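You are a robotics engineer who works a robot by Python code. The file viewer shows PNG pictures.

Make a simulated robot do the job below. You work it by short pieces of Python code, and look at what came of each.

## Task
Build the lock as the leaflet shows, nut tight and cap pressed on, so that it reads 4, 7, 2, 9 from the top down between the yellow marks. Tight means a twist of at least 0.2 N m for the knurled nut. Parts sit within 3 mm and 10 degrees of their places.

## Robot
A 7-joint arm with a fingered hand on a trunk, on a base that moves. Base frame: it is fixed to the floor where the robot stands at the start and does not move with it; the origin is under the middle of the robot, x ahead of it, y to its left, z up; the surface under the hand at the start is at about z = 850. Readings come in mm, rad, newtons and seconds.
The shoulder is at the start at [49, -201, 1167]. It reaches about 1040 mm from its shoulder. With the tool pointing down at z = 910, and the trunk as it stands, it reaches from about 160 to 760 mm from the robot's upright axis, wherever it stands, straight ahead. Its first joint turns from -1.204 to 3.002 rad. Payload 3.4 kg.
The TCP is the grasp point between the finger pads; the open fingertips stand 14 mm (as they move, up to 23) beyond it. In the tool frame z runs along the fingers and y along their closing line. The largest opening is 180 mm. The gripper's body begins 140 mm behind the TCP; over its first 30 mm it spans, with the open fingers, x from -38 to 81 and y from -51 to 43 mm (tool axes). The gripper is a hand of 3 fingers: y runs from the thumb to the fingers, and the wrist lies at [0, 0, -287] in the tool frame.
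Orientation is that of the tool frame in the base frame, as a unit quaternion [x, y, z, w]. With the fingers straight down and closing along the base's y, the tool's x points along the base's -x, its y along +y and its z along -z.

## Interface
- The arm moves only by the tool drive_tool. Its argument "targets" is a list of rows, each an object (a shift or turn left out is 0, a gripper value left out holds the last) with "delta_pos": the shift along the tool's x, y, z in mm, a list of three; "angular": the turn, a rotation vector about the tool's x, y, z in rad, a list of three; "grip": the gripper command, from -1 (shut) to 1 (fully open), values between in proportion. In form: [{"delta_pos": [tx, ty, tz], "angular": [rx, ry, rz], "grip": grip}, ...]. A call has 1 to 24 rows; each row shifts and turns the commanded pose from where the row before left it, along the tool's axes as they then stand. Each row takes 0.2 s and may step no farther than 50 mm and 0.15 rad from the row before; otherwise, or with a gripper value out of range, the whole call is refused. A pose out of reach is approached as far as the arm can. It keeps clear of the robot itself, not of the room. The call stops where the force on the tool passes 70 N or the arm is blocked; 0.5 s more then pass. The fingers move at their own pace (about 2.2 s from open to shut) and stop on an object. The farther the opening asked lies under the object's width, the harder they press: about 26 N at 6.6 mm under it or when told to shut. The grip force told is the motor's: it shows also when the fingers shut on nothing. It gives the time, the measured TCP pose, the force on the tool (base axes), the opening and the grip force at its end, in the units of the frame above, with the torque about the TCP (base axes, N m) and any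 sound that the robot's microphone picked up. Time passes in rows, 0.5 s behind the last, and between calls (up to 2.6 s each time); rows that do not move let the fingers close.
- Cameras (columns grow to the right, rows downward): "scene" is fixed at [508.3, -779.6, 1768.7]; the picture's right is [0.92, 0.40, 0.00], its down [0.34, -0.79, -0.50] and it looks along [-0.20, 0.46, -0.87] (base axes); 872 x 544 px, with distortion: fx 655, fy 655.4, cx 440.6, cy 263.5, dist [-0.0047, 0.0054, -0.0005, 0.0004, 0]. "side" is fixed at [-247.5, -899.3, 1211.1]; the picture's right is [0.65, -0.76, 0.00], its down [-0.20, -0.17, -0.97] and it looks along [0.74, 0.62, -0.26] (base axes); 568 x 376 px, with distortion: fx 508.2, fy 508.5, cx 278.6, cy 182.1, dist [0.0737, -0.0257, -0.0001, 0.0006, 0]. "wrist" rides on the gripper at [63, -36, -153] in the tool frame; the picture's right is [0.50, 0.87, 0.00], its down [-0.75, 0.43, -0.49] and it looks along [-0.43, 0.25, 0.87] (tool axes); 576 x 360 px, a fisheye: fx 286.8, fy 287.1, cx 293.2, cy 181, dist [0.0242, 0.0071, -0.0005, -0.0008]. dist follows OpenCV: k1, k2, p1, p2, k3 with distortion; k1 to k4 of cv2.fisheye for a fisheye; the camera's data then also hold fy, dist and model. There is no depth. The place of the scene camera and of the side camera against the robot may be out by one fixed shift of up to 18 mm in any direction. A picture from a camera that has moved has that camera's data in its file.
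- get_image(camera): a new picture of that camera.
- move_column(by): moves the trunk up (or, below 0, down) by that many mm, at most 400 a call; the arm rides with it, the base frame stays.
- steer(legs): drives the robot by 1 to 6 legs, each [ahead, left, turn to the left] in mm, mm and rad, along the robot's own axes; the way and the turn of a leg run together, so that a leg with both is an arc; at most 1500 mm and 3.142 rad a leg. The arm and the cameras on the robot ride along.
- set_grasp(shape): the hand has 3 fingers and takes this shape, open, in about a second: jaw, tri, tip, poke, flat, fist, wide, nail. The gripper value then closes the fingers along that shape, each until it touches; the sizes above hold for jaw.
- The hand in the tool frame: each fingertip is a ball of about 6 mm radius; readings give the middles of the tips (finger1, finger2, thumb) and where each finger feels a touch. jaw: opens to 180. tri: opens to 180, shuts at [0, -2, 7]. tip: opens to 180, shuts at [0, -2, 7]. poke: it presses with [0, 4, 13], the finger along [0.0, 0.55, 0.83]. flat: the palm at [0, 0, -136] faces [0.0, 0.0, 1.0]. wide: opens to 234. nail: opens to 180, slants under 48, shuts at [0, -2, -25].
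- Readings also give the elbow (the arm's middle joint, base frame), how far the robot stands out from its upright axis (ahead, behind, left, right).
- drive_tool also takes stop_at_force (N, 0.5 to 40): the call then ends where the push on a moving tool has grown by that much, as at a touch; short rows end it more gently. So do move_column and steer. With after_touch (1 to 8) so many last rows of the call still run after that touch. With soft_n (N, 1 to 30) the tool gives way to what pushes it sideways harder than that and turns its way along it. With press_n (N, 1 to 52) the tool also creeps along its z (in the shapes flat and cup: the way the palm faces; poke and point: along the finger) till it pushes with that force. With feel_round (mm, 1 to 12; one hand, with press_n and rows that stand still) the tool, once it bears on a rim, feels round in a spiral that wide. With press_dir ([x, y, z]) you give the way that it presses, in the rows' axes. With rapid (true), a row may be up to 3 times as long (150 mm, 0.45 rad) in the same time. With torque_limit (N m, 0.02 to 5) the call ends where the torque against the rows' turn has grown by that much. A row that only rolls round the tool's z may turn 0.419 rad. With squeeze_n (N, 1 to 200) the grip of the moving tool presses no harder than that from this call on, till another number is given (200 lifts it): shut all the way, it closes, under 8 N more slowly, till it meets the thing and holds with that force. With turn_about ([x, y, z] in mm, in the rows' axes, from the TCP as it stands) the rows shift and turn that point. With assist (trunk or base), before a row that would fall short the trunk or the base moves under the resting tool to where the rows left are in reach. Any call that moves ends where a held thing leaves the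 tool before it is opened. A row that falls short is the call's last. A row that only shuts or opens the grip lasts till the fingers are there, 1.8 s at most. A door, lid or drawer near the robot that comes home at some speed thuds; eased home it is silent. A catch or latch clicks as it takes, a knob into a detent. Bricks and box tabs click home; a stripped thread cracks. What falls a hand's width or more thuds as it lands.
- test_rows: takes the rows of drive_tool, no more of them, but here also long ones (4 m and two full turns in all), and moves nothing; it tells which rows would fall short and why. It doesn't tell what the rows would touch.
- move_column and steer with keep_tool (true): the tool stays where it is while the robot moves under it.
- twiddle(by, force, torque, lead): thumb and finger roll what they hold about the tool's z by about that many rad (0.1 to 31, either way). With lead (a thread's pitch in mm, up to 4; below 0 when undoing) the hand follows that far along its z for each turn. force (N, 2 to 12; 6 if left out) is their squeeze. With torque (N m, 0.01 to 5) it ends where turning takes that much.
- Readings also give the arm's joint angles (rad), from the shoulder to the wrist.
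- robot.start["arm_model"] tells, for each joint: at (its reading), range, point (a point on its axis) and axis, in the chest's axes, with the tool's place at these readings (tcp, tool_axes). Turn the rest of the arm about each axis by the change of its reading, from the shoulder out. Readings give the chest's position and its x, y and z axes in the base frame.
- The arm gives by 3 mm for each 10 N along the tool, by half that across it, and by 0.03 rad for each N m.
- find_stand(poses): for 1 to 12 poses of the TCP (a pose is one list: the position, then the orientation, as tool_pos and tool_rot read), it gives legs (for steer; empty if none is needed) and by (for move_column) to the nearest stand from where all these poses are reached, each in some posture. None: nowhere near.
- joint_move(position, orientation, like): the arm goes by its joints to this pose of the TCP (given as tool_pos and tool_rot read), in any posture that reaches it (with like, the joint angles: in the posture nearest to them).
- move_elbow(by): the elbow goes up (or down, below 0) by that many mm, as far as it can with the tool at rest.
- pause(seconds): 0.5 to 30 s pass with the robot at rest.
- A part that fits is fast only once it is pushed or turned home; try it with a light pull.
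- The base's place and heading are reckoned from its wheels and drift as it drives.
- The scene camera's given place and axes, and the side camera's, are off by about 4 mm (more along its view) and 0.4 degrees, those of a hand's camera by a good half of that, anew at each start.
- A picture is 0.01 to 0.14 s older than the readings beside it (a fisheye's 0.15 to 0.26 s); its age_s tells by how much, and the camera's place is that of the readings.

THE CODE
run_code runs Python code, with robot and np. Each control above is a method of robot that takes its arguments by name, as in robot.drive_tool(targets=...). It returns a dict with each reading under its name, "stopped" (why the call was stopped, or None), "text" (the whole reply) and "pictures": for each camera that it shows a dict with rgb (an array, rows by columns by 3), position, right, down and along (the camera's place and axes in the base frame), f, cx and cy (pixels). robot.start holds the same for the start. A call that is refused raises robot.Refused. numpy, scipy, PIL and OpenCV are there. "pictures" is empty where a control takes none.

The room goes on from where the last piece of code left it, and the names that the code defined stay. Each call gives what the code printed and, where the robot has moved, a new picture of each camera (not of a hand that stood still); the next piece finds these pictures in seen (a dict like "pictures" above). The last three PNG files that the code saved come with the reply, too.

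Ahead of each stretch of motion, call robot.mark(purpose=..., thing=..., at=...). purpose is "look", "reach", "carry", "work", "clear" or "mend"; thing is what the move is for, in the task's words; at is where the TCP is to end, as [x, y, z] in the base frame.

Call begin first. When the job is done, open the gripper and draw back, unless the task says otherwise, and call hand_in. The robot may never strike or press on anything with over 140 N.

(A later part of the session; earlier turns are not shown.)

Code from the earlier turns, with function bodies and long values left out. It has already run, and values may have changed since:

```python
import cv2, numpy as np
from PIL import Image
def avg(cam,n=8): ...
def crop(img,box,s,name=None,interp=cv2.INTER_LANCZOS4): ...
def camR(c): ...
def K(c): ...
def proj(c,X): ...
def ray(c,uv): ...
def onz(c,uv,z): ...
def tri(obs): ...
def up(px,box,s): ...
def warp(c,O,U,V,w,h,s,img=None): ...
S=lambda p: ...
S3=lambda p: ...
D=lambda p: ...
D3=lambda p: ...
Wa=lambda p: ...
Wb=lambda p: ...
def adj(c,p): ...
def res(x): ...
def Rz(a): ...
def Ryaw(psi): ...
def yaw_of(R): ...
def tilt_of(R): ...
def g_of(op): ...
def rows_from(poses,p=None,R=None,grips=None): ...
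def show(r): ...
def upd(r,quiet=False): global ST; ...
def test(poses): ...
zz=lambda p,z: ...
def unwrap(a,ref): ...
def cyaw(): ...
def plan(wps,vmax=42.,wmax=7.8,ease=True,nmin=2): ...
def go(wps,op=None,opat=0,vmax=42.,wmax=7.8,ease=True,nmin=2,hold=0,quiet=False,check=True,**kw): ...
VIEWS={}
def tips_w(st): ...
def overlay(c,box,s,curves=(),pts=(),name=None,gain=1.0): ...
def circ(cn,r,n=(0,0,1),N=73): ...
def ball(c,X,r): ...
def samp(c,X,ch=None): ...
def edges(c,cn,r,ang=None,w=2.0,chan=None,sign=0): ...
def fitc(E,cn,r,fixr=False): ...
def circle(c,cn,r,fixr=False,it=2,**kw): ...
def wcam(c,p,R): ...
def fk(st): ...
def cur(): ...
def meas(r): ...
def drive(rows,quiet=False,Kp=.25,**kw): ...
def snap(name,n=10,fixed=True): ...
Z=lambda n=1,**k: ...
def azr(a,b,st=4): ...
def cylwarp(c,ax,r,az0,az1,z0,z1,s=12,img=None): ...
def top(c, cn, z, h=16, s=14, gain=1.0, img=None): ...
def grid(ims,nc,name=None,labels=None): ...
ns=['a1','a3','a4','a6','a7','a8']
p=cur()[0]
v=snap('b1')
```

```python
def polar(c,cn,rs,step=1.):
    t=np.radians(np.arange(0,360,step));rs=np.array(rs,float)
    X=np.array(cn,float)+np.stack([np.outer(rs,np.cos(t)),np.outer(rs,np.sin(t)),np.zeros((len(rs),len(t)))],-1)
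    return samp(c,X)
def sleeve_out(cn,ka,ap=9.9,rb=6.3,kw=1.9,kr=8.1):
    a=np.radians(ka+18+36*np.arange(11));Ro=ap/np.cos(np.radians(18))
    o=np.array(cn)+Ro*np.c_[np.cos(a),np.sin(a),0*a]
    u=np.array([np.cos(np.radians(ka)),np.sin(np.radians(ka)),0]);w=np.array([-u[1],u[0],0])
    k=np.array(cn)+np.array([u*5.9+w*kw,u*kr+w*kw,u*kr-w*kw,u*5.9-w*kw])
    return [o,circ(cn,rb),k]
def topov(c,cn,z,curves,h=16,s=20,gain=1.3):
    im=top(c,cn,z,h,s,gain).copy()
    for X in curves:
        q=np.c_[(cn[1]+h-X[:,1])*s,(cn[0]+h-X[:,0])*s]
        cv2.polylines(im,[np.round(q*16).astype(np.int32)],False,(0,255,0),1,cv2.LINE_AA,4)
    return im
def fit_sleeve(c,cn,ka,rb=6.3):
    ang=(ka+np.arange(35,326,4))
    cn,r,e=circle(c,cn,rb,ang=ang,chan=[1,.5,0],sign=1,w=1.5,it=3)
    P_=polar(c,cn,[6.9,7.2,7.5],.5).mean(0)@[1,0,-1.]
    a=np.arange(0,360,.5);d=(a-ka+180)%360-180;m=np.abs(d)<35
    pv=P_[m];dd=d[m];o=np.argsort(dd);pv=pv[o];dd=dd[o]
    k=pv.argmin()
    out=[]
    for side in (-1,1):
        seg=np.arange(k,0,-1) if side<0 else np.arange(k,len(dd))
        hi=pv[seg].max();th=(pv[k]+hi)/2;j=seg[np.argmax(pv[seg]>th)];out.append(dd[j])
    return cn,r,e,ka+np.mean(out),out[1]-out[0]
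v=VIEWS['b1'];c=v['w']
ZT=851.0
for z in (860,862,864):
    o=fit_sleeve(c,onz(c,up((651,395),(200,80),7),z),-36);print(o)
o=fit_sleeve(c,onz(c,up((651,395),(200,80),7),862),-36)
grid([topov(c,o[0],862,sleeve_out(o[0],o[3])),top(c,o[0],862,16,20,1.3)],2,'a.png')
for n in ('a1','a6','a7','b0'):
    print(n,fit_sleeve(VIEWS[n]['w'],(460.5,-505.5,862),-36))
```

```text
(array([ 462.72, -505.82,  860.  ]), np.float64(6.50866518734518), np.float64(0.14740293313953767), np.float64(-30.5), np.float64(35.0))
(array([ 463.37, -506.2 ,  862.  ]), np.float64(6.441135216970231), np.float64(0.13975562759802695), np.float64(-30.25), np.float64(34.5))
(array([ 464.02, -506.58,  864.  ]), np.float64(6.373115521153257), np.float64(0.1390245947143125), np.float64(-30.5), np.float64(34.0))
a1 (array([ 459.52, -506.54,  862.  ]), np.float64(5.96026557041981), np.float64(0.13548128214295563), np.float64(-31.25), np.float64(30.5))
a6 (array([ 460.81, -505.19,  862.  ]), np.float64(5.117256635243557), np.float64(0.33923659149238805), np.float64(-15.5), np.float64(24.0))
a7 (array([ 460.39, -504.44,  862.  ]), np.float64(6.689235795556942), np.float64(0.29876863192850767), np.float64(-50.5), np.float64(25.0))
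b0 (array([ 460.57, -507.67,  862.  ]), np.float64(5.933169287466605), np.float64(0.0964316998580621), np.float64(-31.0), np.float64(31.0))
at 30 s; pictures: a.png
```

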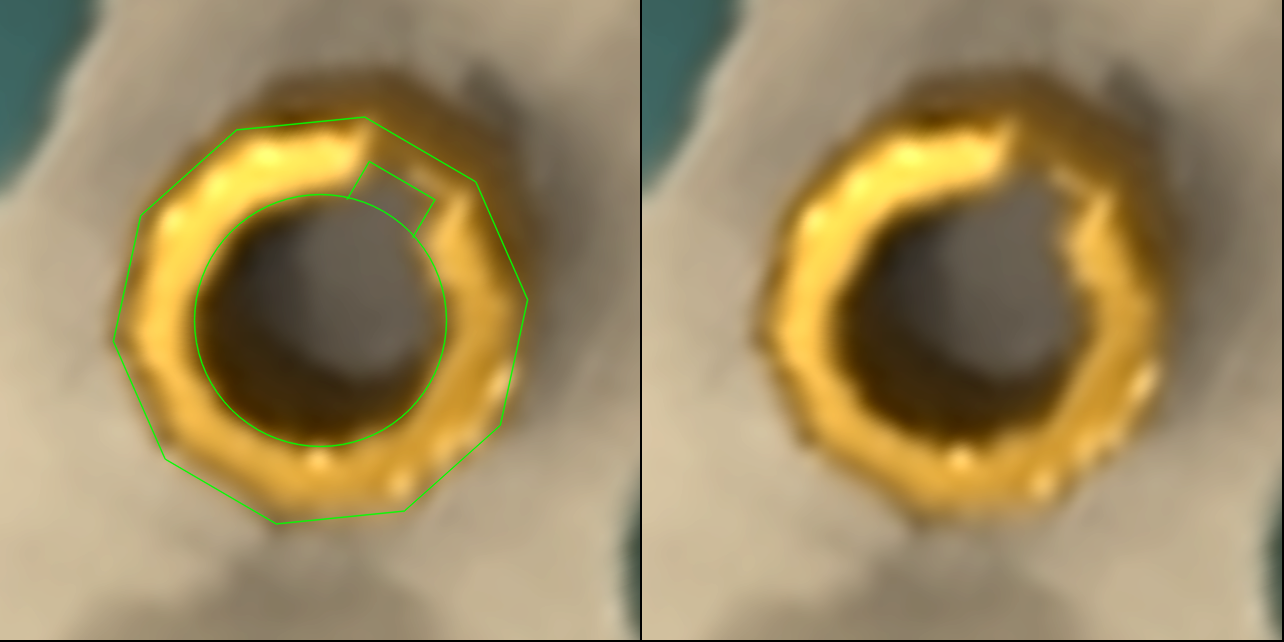

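```python
tg=(462.4,-506.2)
go([(zz(tg,880),120),(zz(tg,865.5),120)],vmax=14,op=32)
r=drive(Z(1,grip=-1),squeeze_n=12)
v=snap('b2');crop(v['w']['rgb'],(230,100,360,220),10,'a.png')
o=fit_sleeve(v['w'],(463,-506,861),-30);print(o,v['est'][1].T@(o[0]-v['est'][0]))
```

```text
t 30.9 pos [461.8, -506.9, 864.8] yaw 119.7 tilt [-0.16 -0.04] F [-0.1, -0.1, 0.7] T [-0.02, 0.04, -0.01] op 32.1 gf 0.0 stop None
   tips [[19.9, 10.8, 7.2], [-18.9, 10.9, 7.4], [0.6, -23.1, 7.2]] q [1.625, 1.484, -1.56, 1.623, -1.583, 1.543, -0.38]
   | touch: [[20.0, 10.8, 14.9], [-19.5, 9.6, 14.7], -]
   | joints allow a turn about the tool's z of: [3.316, -2.618]
   est [ 462.25 -506.38  865.33] dev [-0.6 -0.7 -0.7]
t 32.1 pos [461.8, -507.1, 864.7] yaw 119.7 tilt [-0.1   0.06] F [0.8, -0.8, 0.9] T [-0.01, 0.01, 0.01] op 16.4 gf 12.0 stop None
   tips [[12.1, 7.2, 7.0], [-11.6, 7.1, 7.2], [-0.5, -13.1, 6.9]] q [1.623, 1.485, -1.56, 1.625, -1.583, 1.543, -0.38]
   | mean force: [0.18, -0.28, 1.56]
   | touch: [[10.1, 5.3, 7.8], [-9.0, 5.1, 6.7], [1.0, -10.2, 7.2]]
   | joints allow a turn about the tool's z of: [3.316, -2.618]
   est [ 462.14 -506.56  865.17] dev [-0.45 -0.73 -0.62]
(array([ 462.23, -507.04,  861.  ]), np.float64(6.46774477049366), np.float64(0.12592511413308483), np.float64(-32.25), np.float64(36.5)) [0.47 0.15 4.17]
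at 32 s; pictures: scene, wrist, side, a.png
```

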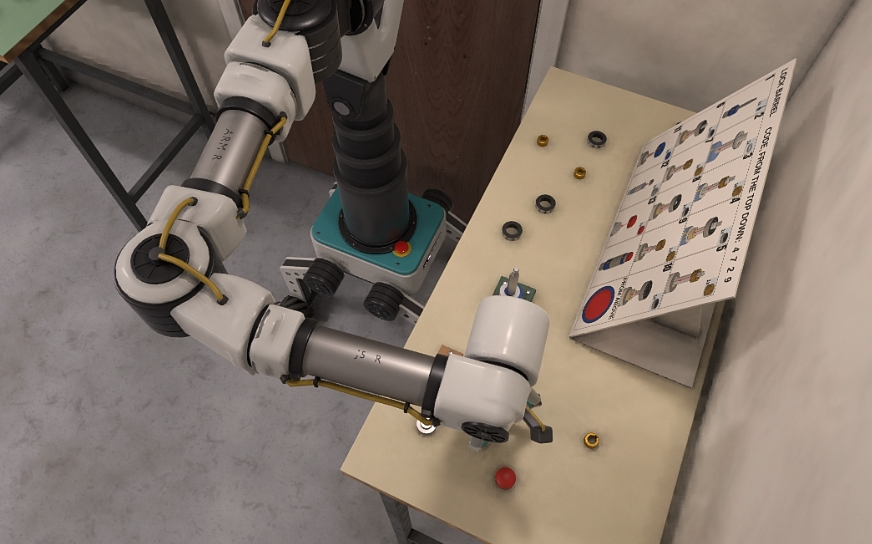

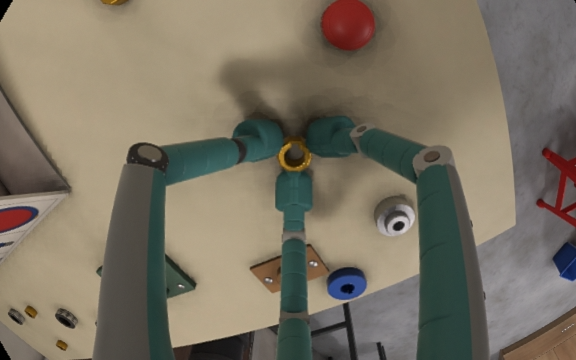

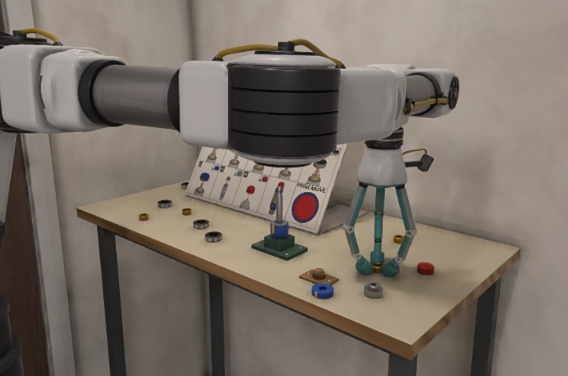

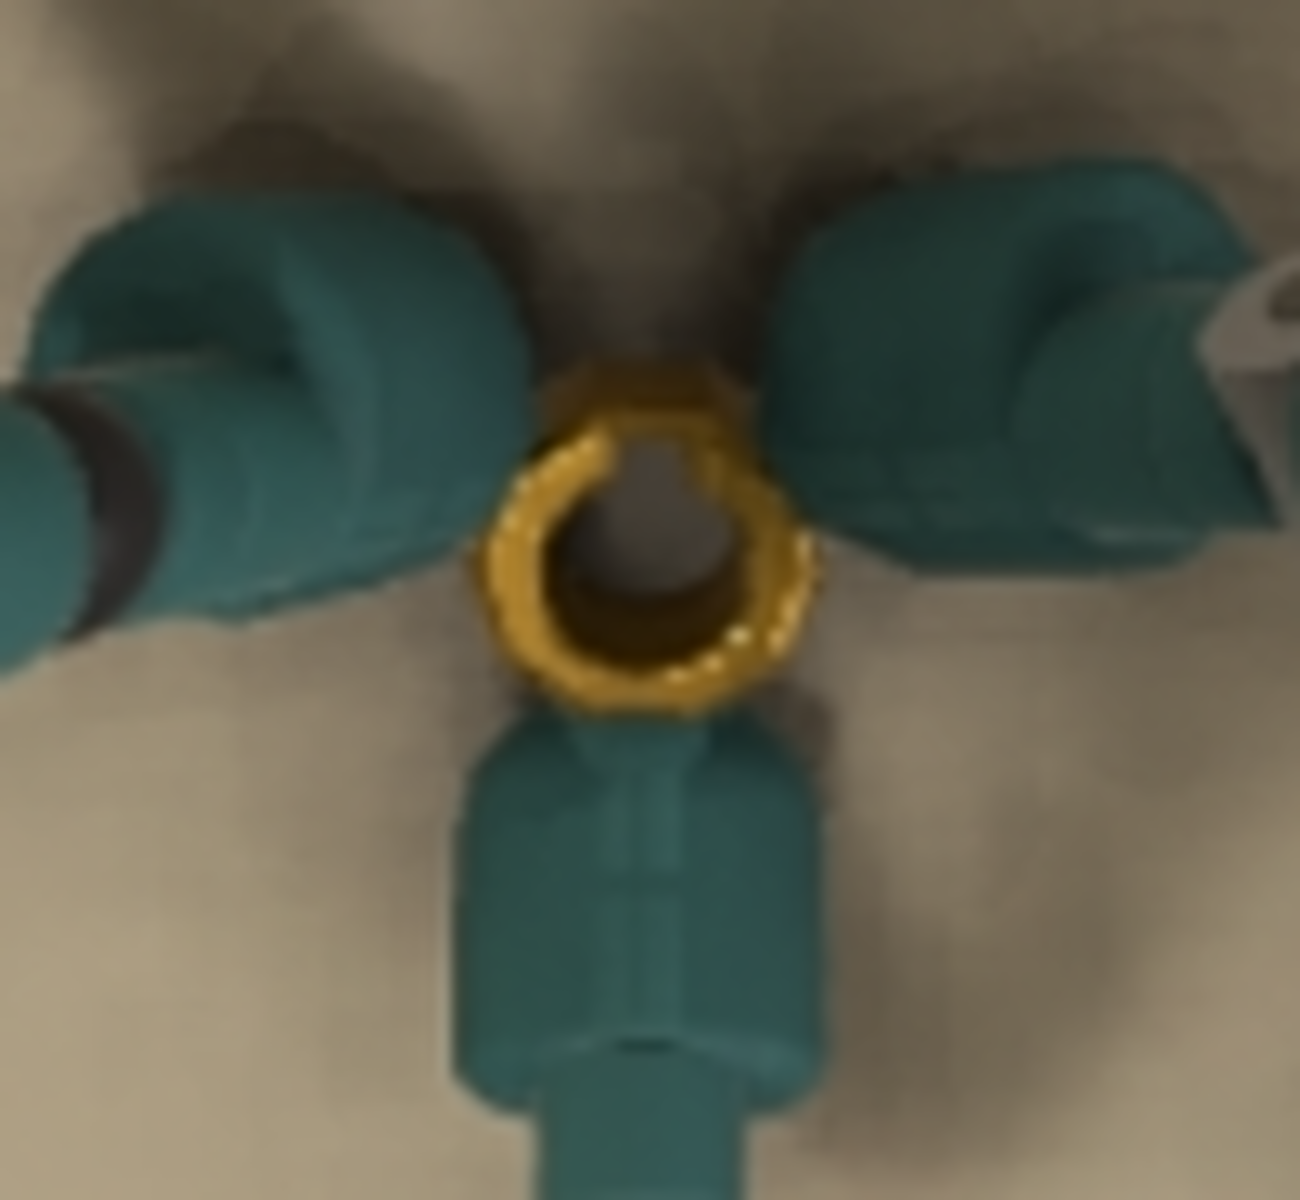

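```python
AX=np.array([422.0,-321.3]);KEY=179.
robot.mark(purpose='carry',thing='brass sleeve',at=[422,-321,921])
p=cur()[0]
go([(zz(p,890),112),((447,-440,975),50),((426,-345,1004),-12),(zz(AX,998),-29)],wmax=8.3)
v=snap('b3');crop(v['w']['rgb'],(240,70,350,190),11,'a.png');crop(v['d']['rgb'],(230,130,330,270),9,'b.png')
```

```text
t 36.7 pos [422.2, -321.7, 999.0] yaw -28.9 tilt [0.25 0.05] F [-0.3, 0.4, -0.3] T [0.02, -0.03, -0.02] op 17.7 gf 8.5 stop None
   tips [[12.1, 7.2, 7.0], [-11.6, 7.1, 7.2], [0.3, -14.0, 6.8]] q [1.82, 1.299, -1.426, 1.981, -1.419, 1.824, 2.777]
   | touch: [[10.5, 3.8, 7.6], [-8.7, 5.2, 6.4], [0.8, -9.7, 7.0]]
   | joints allow a turn about the tool's z of: [0.175, -5.76]
   est [ 422.05 -321.4   998.25] dev [ 0.2 -0.4  1. ]
at 37 s; pictures: scene, wrist, side, a.png, b.png
```

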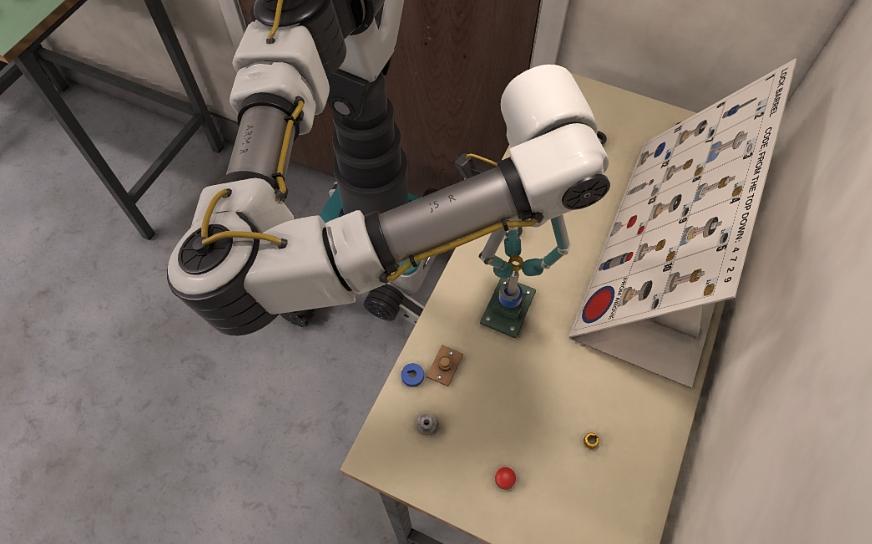

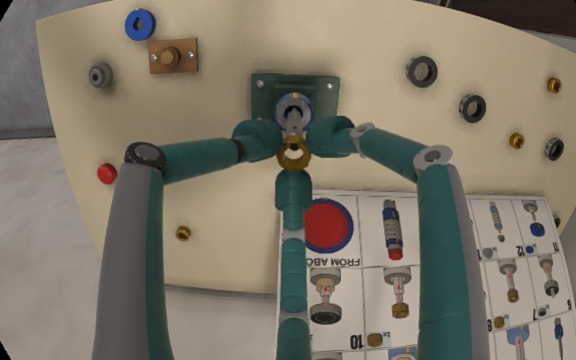

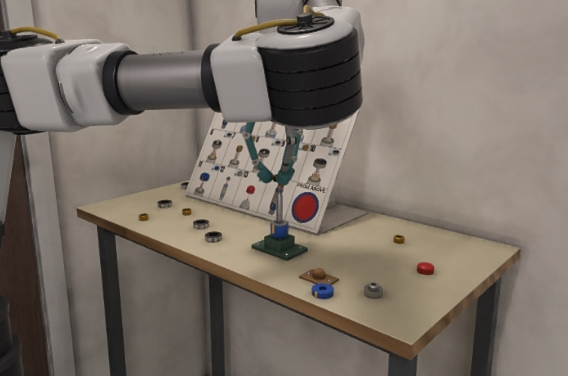

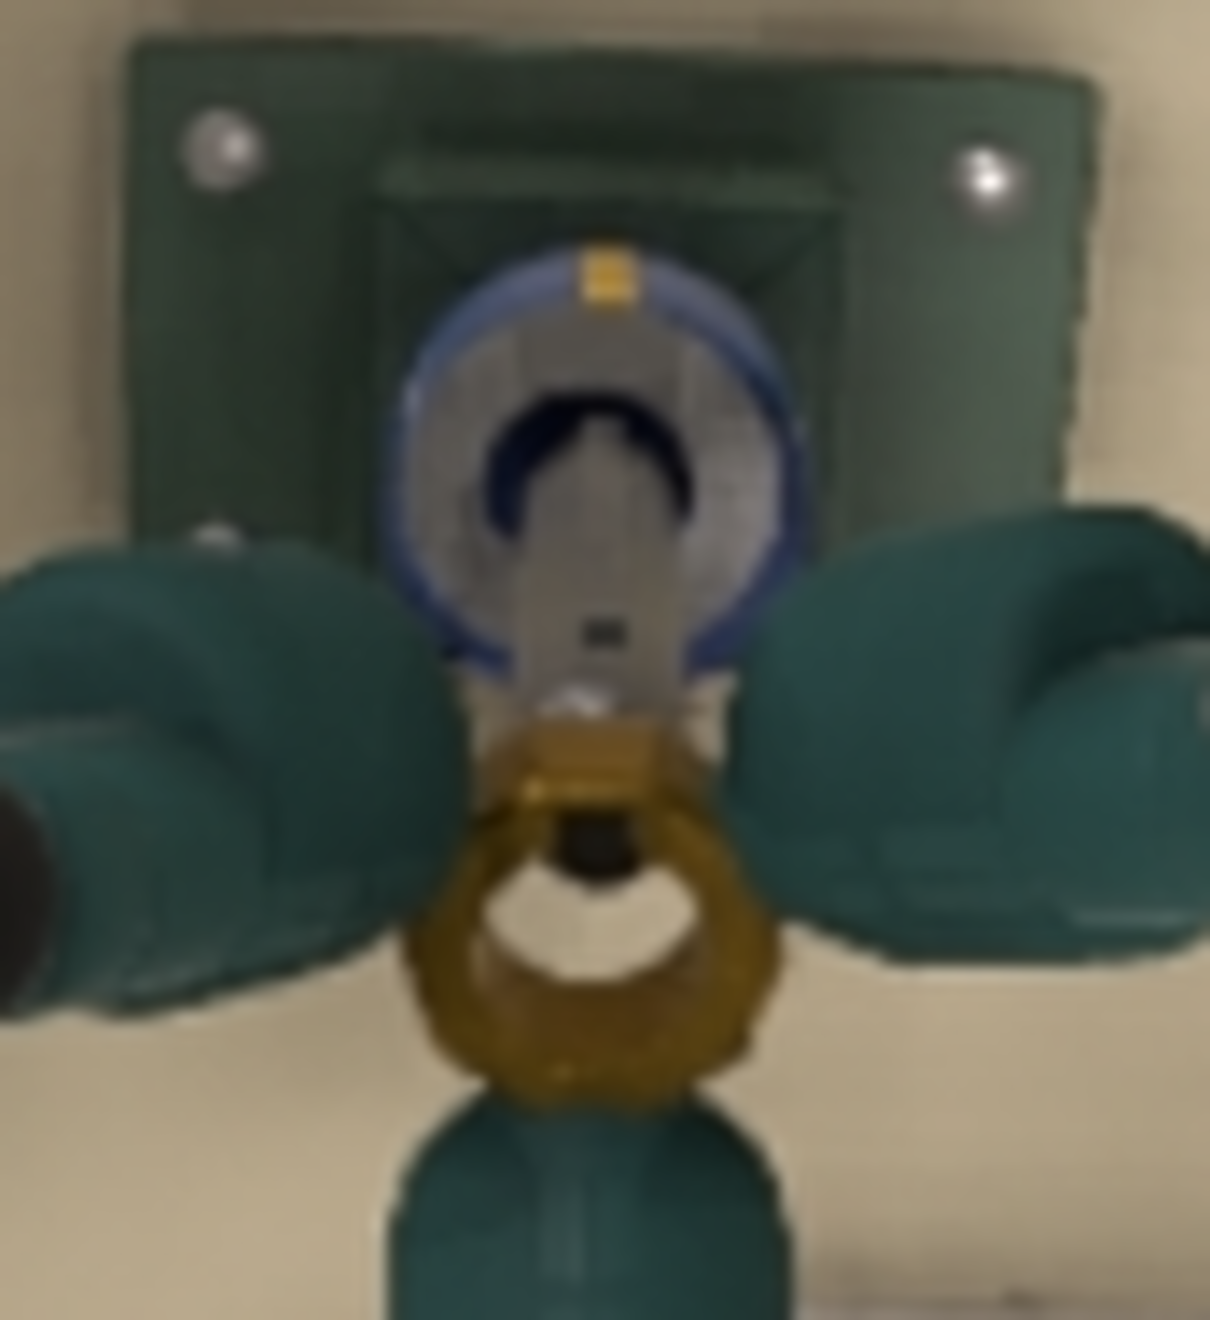

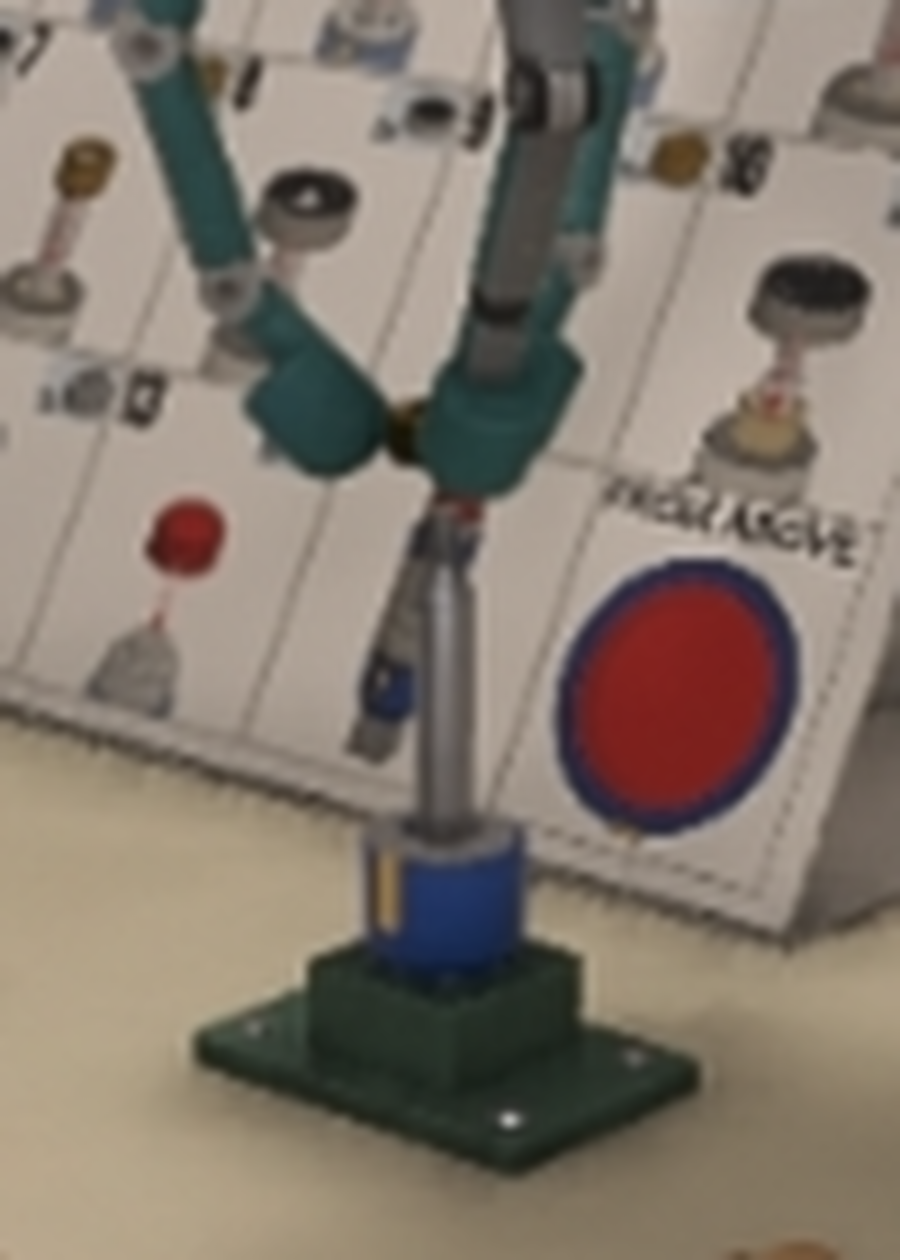

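```python
v=VIEWS['b3'];c=v['w'];p,R=v['est']
for z in (904,905.5):
    o=circle(c,zz(AX,z),17,ang=np.r_[azr(55,115,3),azr(245,305,3)],chan=[1,0,-1.],sign=1,w=1.5);print(o)
ax=o[0][:2]
sc=p+R@[0.47,0.15,4.2]
def spindle_curves(ax,ka=KEY,z0=905):
    cv=[circ(zz(ax,z0+z),r) for z,r in ((0,17),(54,6),(58,4),(69,4))]
    u=np.array([np.cos(np.radians(ka)),np.sin(np.radians(ka)),0]);w_=np.array([-u[1],u[0],0]);k=zz(ax,z0+51.3)
    cv.append(np.array([k+u*6+w_*1.5,k+u*7.5+w_*1.5,k+u*7.5-w_*1.5,k+u*6-w_*1.5,k+u*6+w_*1.5]))
    return cv
cv=spindle_curves(ax)+sleeve_out(sc,-32.25-119.7+cyaw())+sleeve_out(sc-[0,0,10],-32.25-119.7+cyaw())[1:2]
print(sc)
overlay(c,(265,85,325,178),14,cv,name='a.png',gain=1.6);
```

```text
(array([ 421.34, -321.32,  904.  ]), np.float64(17.653785428621582), np.float64(0.08820263994823385))
(array([ 420.91, -321.32,  905.5 ]), np.float64(17.546217182578538), np.float64(0.08906168330294761))
[ 421.72 -321.04  994.05]
at 37 s; pictures: a.png
```

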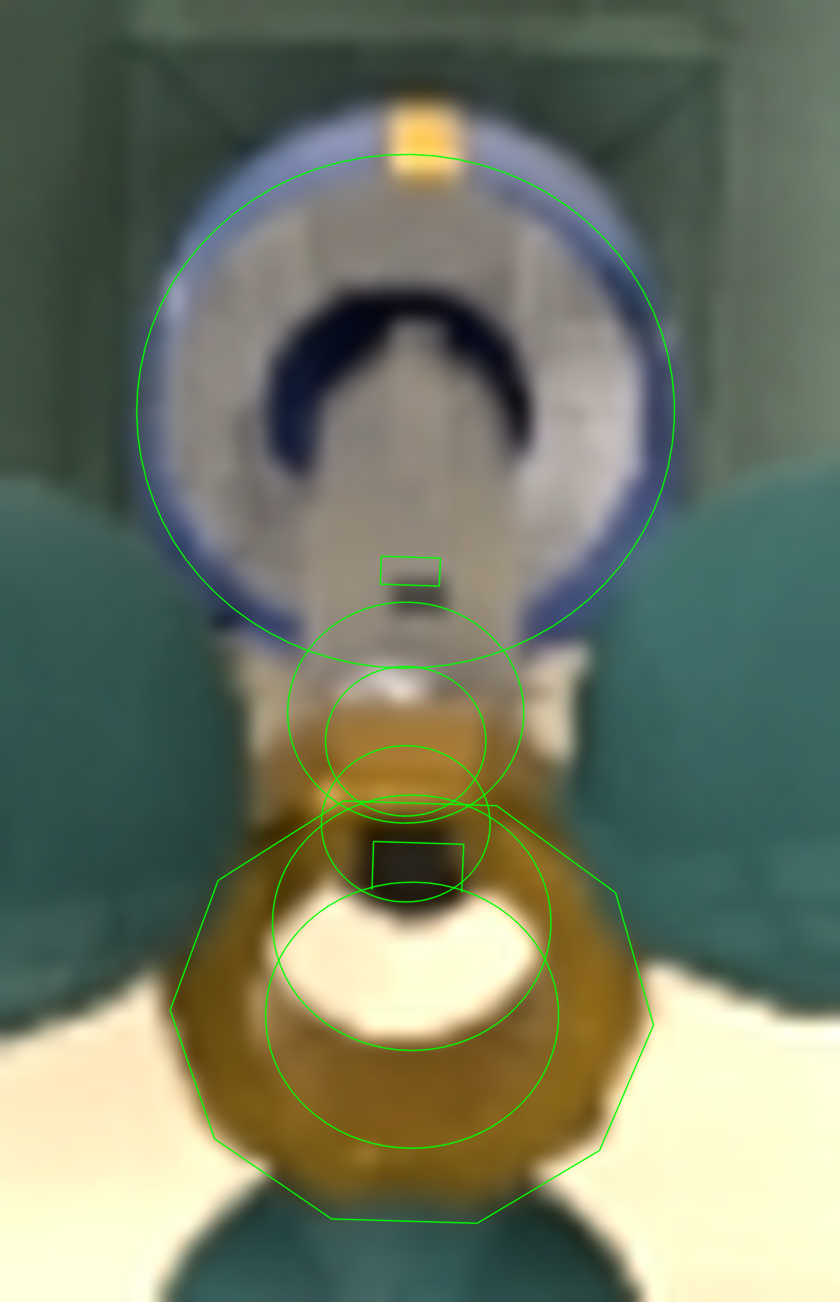

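```python
tg=cur()[0][:2]+[1.0,0.4]
go([(zz(tg,990),-30.3),(zz(tg,962),-30.3)],vmax=5,stop_at_force=4)
v=snap('b4');crop(np.clip(v['w']['rgb']*1.4,0,255).astype(np.uint8),(250,90,340,200),12,'a.png')
```

```text
t 38.9 pos [423.0, -322.2, 960.2] yaw -30.4 tilt [0. 0.] F [0.8, 1.3, -0.2] T [0.01, -0.05, 0.01] op 17.9 gf 10.5 stop None
   tips [[12.9, 7.0, 6.9], [-11.6, 7.1, 7.2], [0.3, -14.0, 6.8]] q [1.754, 1.319, -1.45, 2.005, -1.466, 1.749, 2.796]
   | touch: [[9.1, 3.9, 7.1], [-8.9, 5.8, 7.6], [1.1, -10.8, 7.3]]
   | joints allow a turn about the tool's z of: [0.175, -5.76]
   est [ 423.04 -321.3   961.55] dev [-0.05 -1.2  -1.8 ]
at 39 s; pictures: scene, wrist, side, a.png
```

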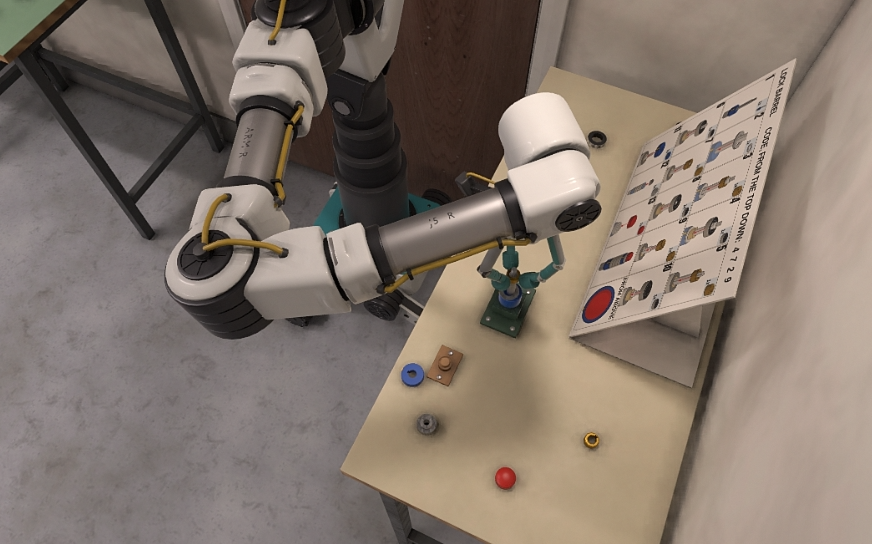

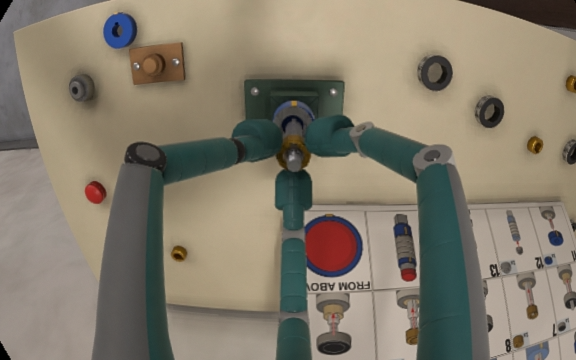

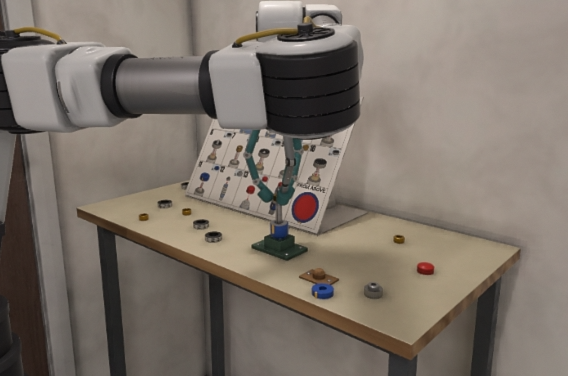

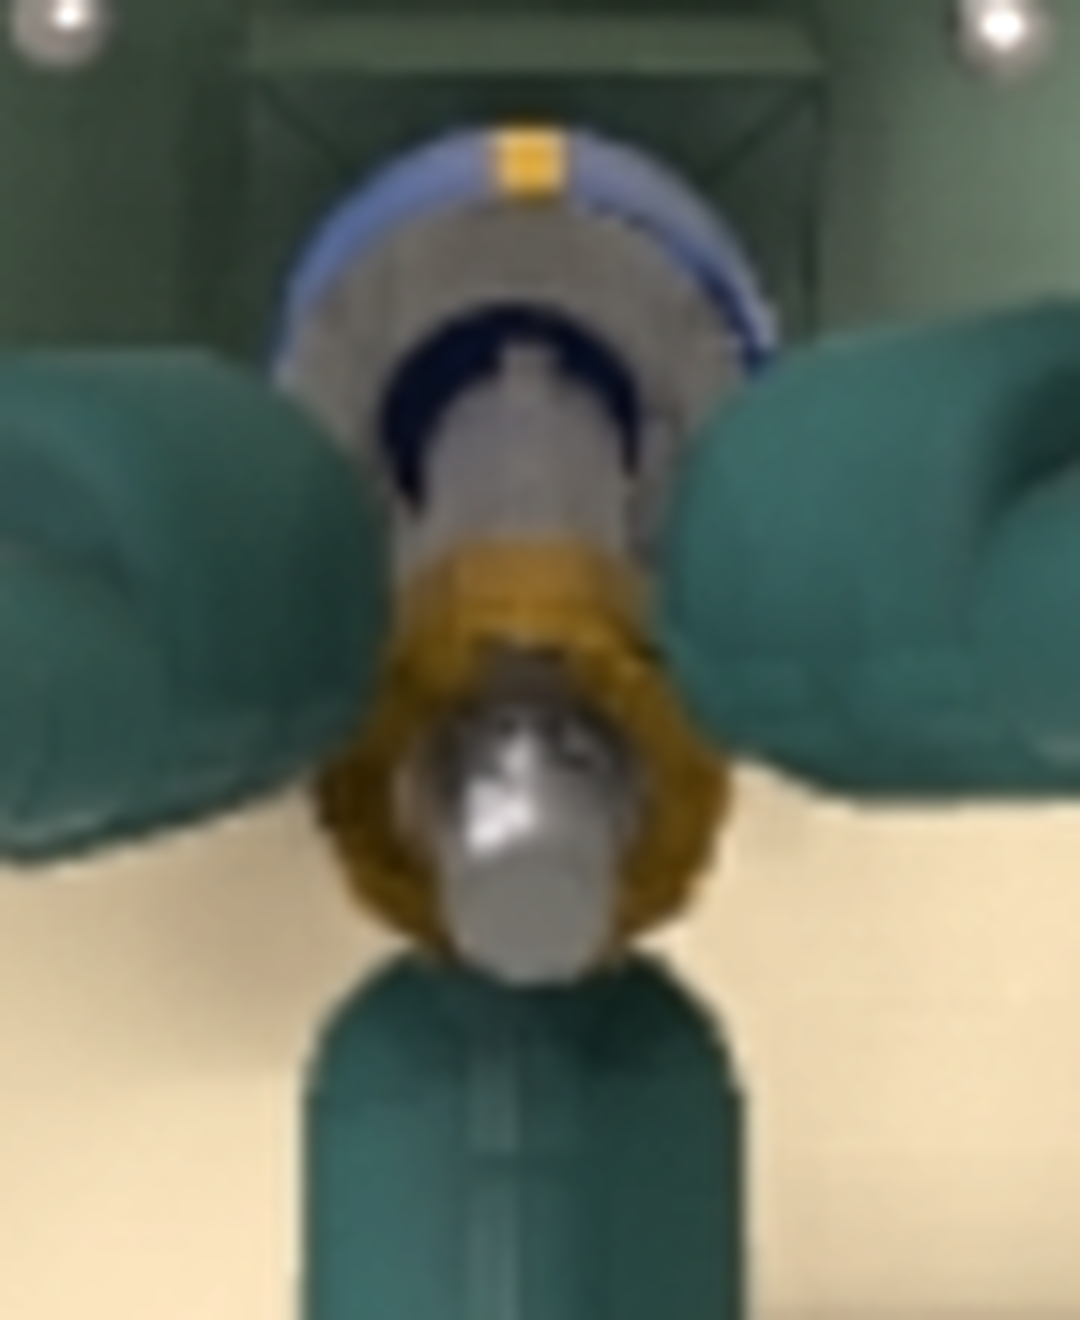

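```python
tg=cur()[0][:2]+[0,0.3]
go([(zz(tg,919),-30.3)],vmax=5,stop_at_force=4)
v=snap('b5');crop(np.clip(v['w']['rgb']*1.4,0,255).astype(np.uint8),(250,110,340,220),12,'a.png');crop(v['d']['rgb'],(230,170,330,270),10,'b.png')
```

```text
t 41.5 pos [423.0, -321.2, 920.0] yaw -30.4 tilt [0.14 0.08] F [1.9, -0.3, 2.4] T [-0.01, -0.04, 0.03] op 16.9 gf 12.0 stop None
   tips [[12.3, 5.8, 7.0], [-13.7, 6.3, 6.9], [0.1, -13.5, 7.3]] q [1.681, 1.335, -1.478, 2.028, -1.525, 1.665, 2.794]
   | touch: [[8.8, 4.1, 7.4], [-10.4, 5.6, 6.6], [-0.4, -9.9, 7.2]]
   | joints allow a turn about the tool's z of: [0.175, -5.76]
   est [ 423.03 -321.05  919.25] dev [-0.04 -0.2   1.  ]
at 42 s; pictures: scene, wrist, side, a.png, b.png
```

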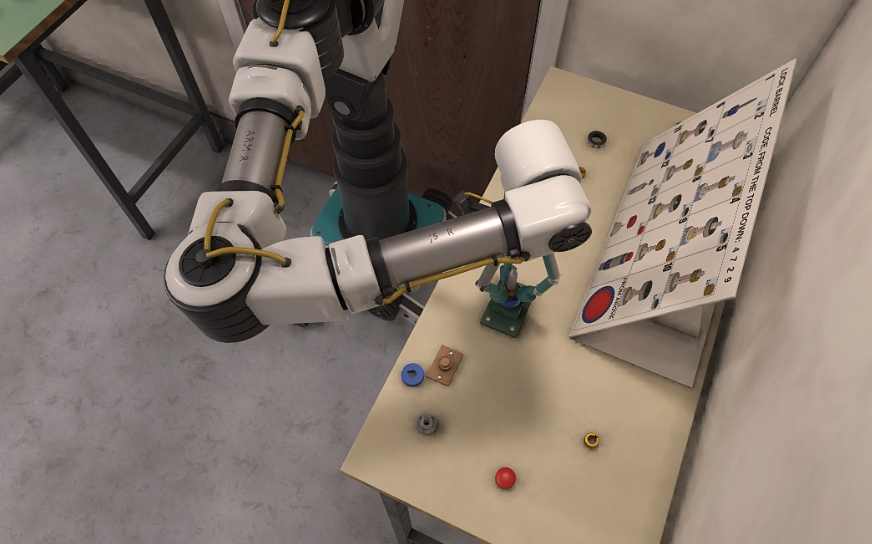

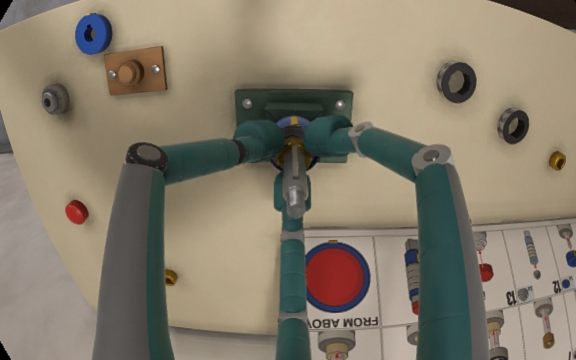

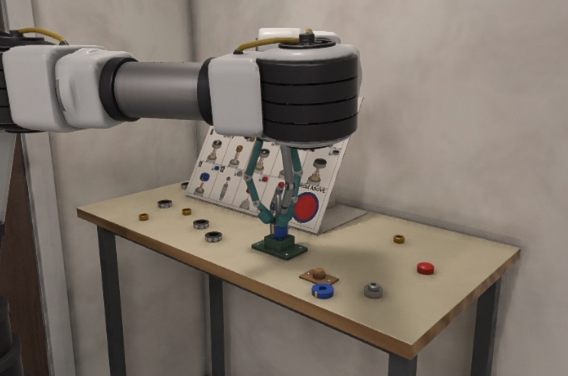

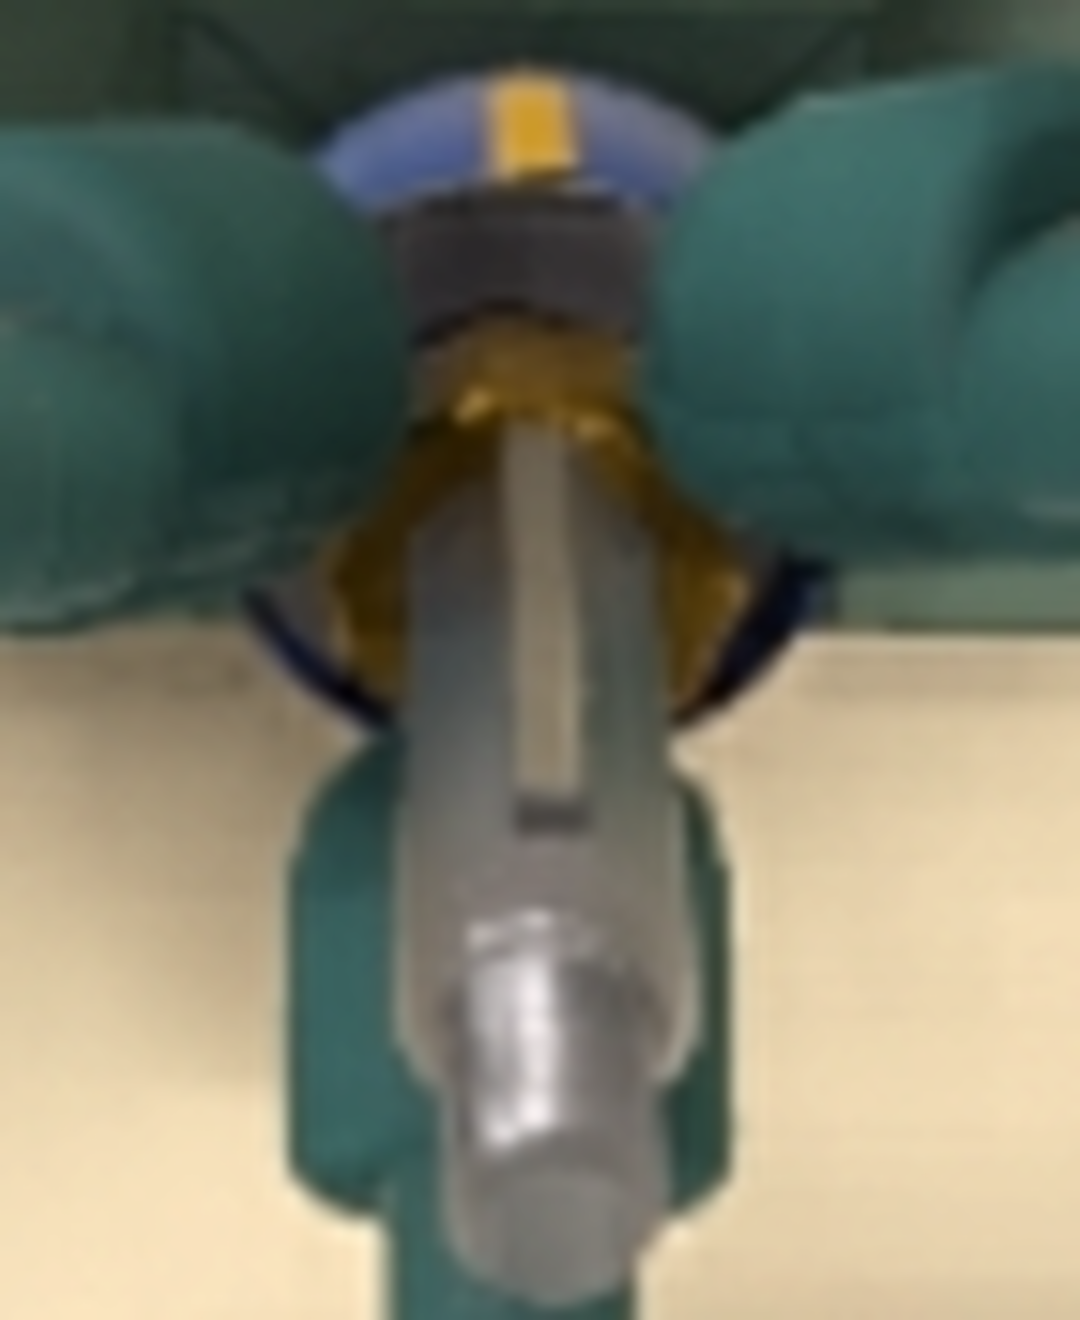

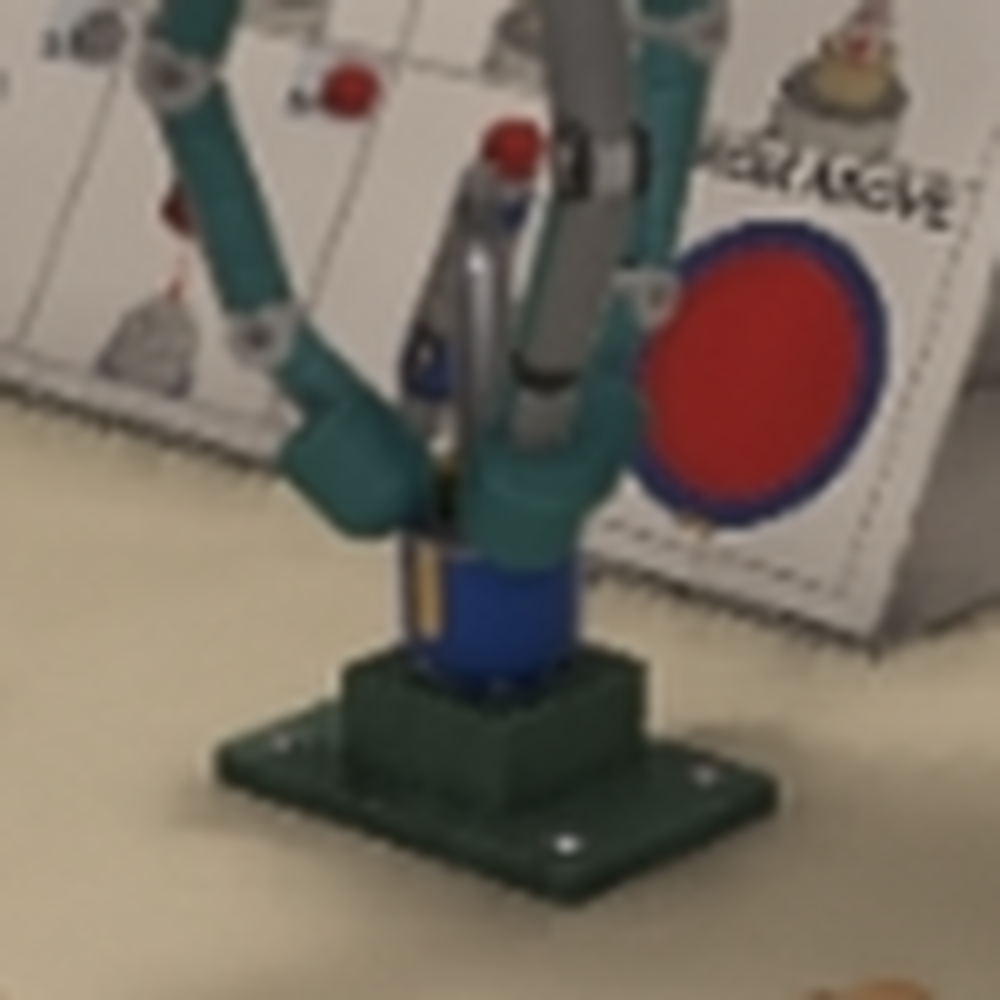

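```python
v=VIEWS['b5'];w=avg('wrist',24);v['w']=wcam(w,*v['est']);c=v['w']
crop(np.clip(c['rgb']*1.5,0,255).astype(np.uint8),(425,50,545,155),11,'a.png')
def fit_dial(c,cn,z):
    cn=zz(cn,z);az=np.degrees(np.arctan2(*(cn[:2]-c['position'][:2])[::-1]))
    o=circle(c,cn,17,ang=az+np.arange(-180,180,4),chan=[1,1,1],sign=1,w=3,it=1)
    return circle(c,o[0],17,ang=az+np.arange(-180,180,4),chan=[1,1,1],sign=1,w=1.2,it=2)
def camaz(c,cn): return np.degrees(np.arctan2(*(c['position'][:2]-np.array(cn[:2]))[::-1]))%360
ims=[];lb=[]
for nm,cn,vs in(('d1',(380,-188),('b5','b4','b2')),('d2',(413,-113),('b5','b4'))):
  for n in vs:
    c=VIEWS[n]['w'];o=fit_dial(c,cn,861);a=camaz(c,o[0]);print(nm,n,o,a)
    ims.append(np.clip(cylwarp(c,o[0],17,180,380,849,863,16)*1.7,0,255).astype(np.uint8));lb.append(nm+n)
grid(ims,1,'b.png',lb);
```

```text
d1 b5 (array([ 379.94, -187.79,  861.  ]), np.float64(16.9576166026603), np.float64(0.09272514118582365)) 257.4058644313081
d1 b4 (array([ 379.17, -187.75,  861.  ]), np.float64(16.97420178834111), np.float64(0.09981985269451066)) 257.7846429715441
d1 b2 (array([ 379.81, -187.7 ,  861.  ]), np.float64(16.425546255889326), np.float64(0.3012908464517423)) 292.2268163892172
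d2 b5 (array([ 413.38, -113.3 ,  861.  ]), np.float64(16.942831603608305), np.float64(0.10573692700910264)) 253.06575181027907
d2 b4 (array([ 412.66, -113.2 ,  861.  ]), np.float64(16.854049741104692), np.float64(0.14499897098035675)) 253.2956164282079
at 42 s; pictures: a.png, b.png
```

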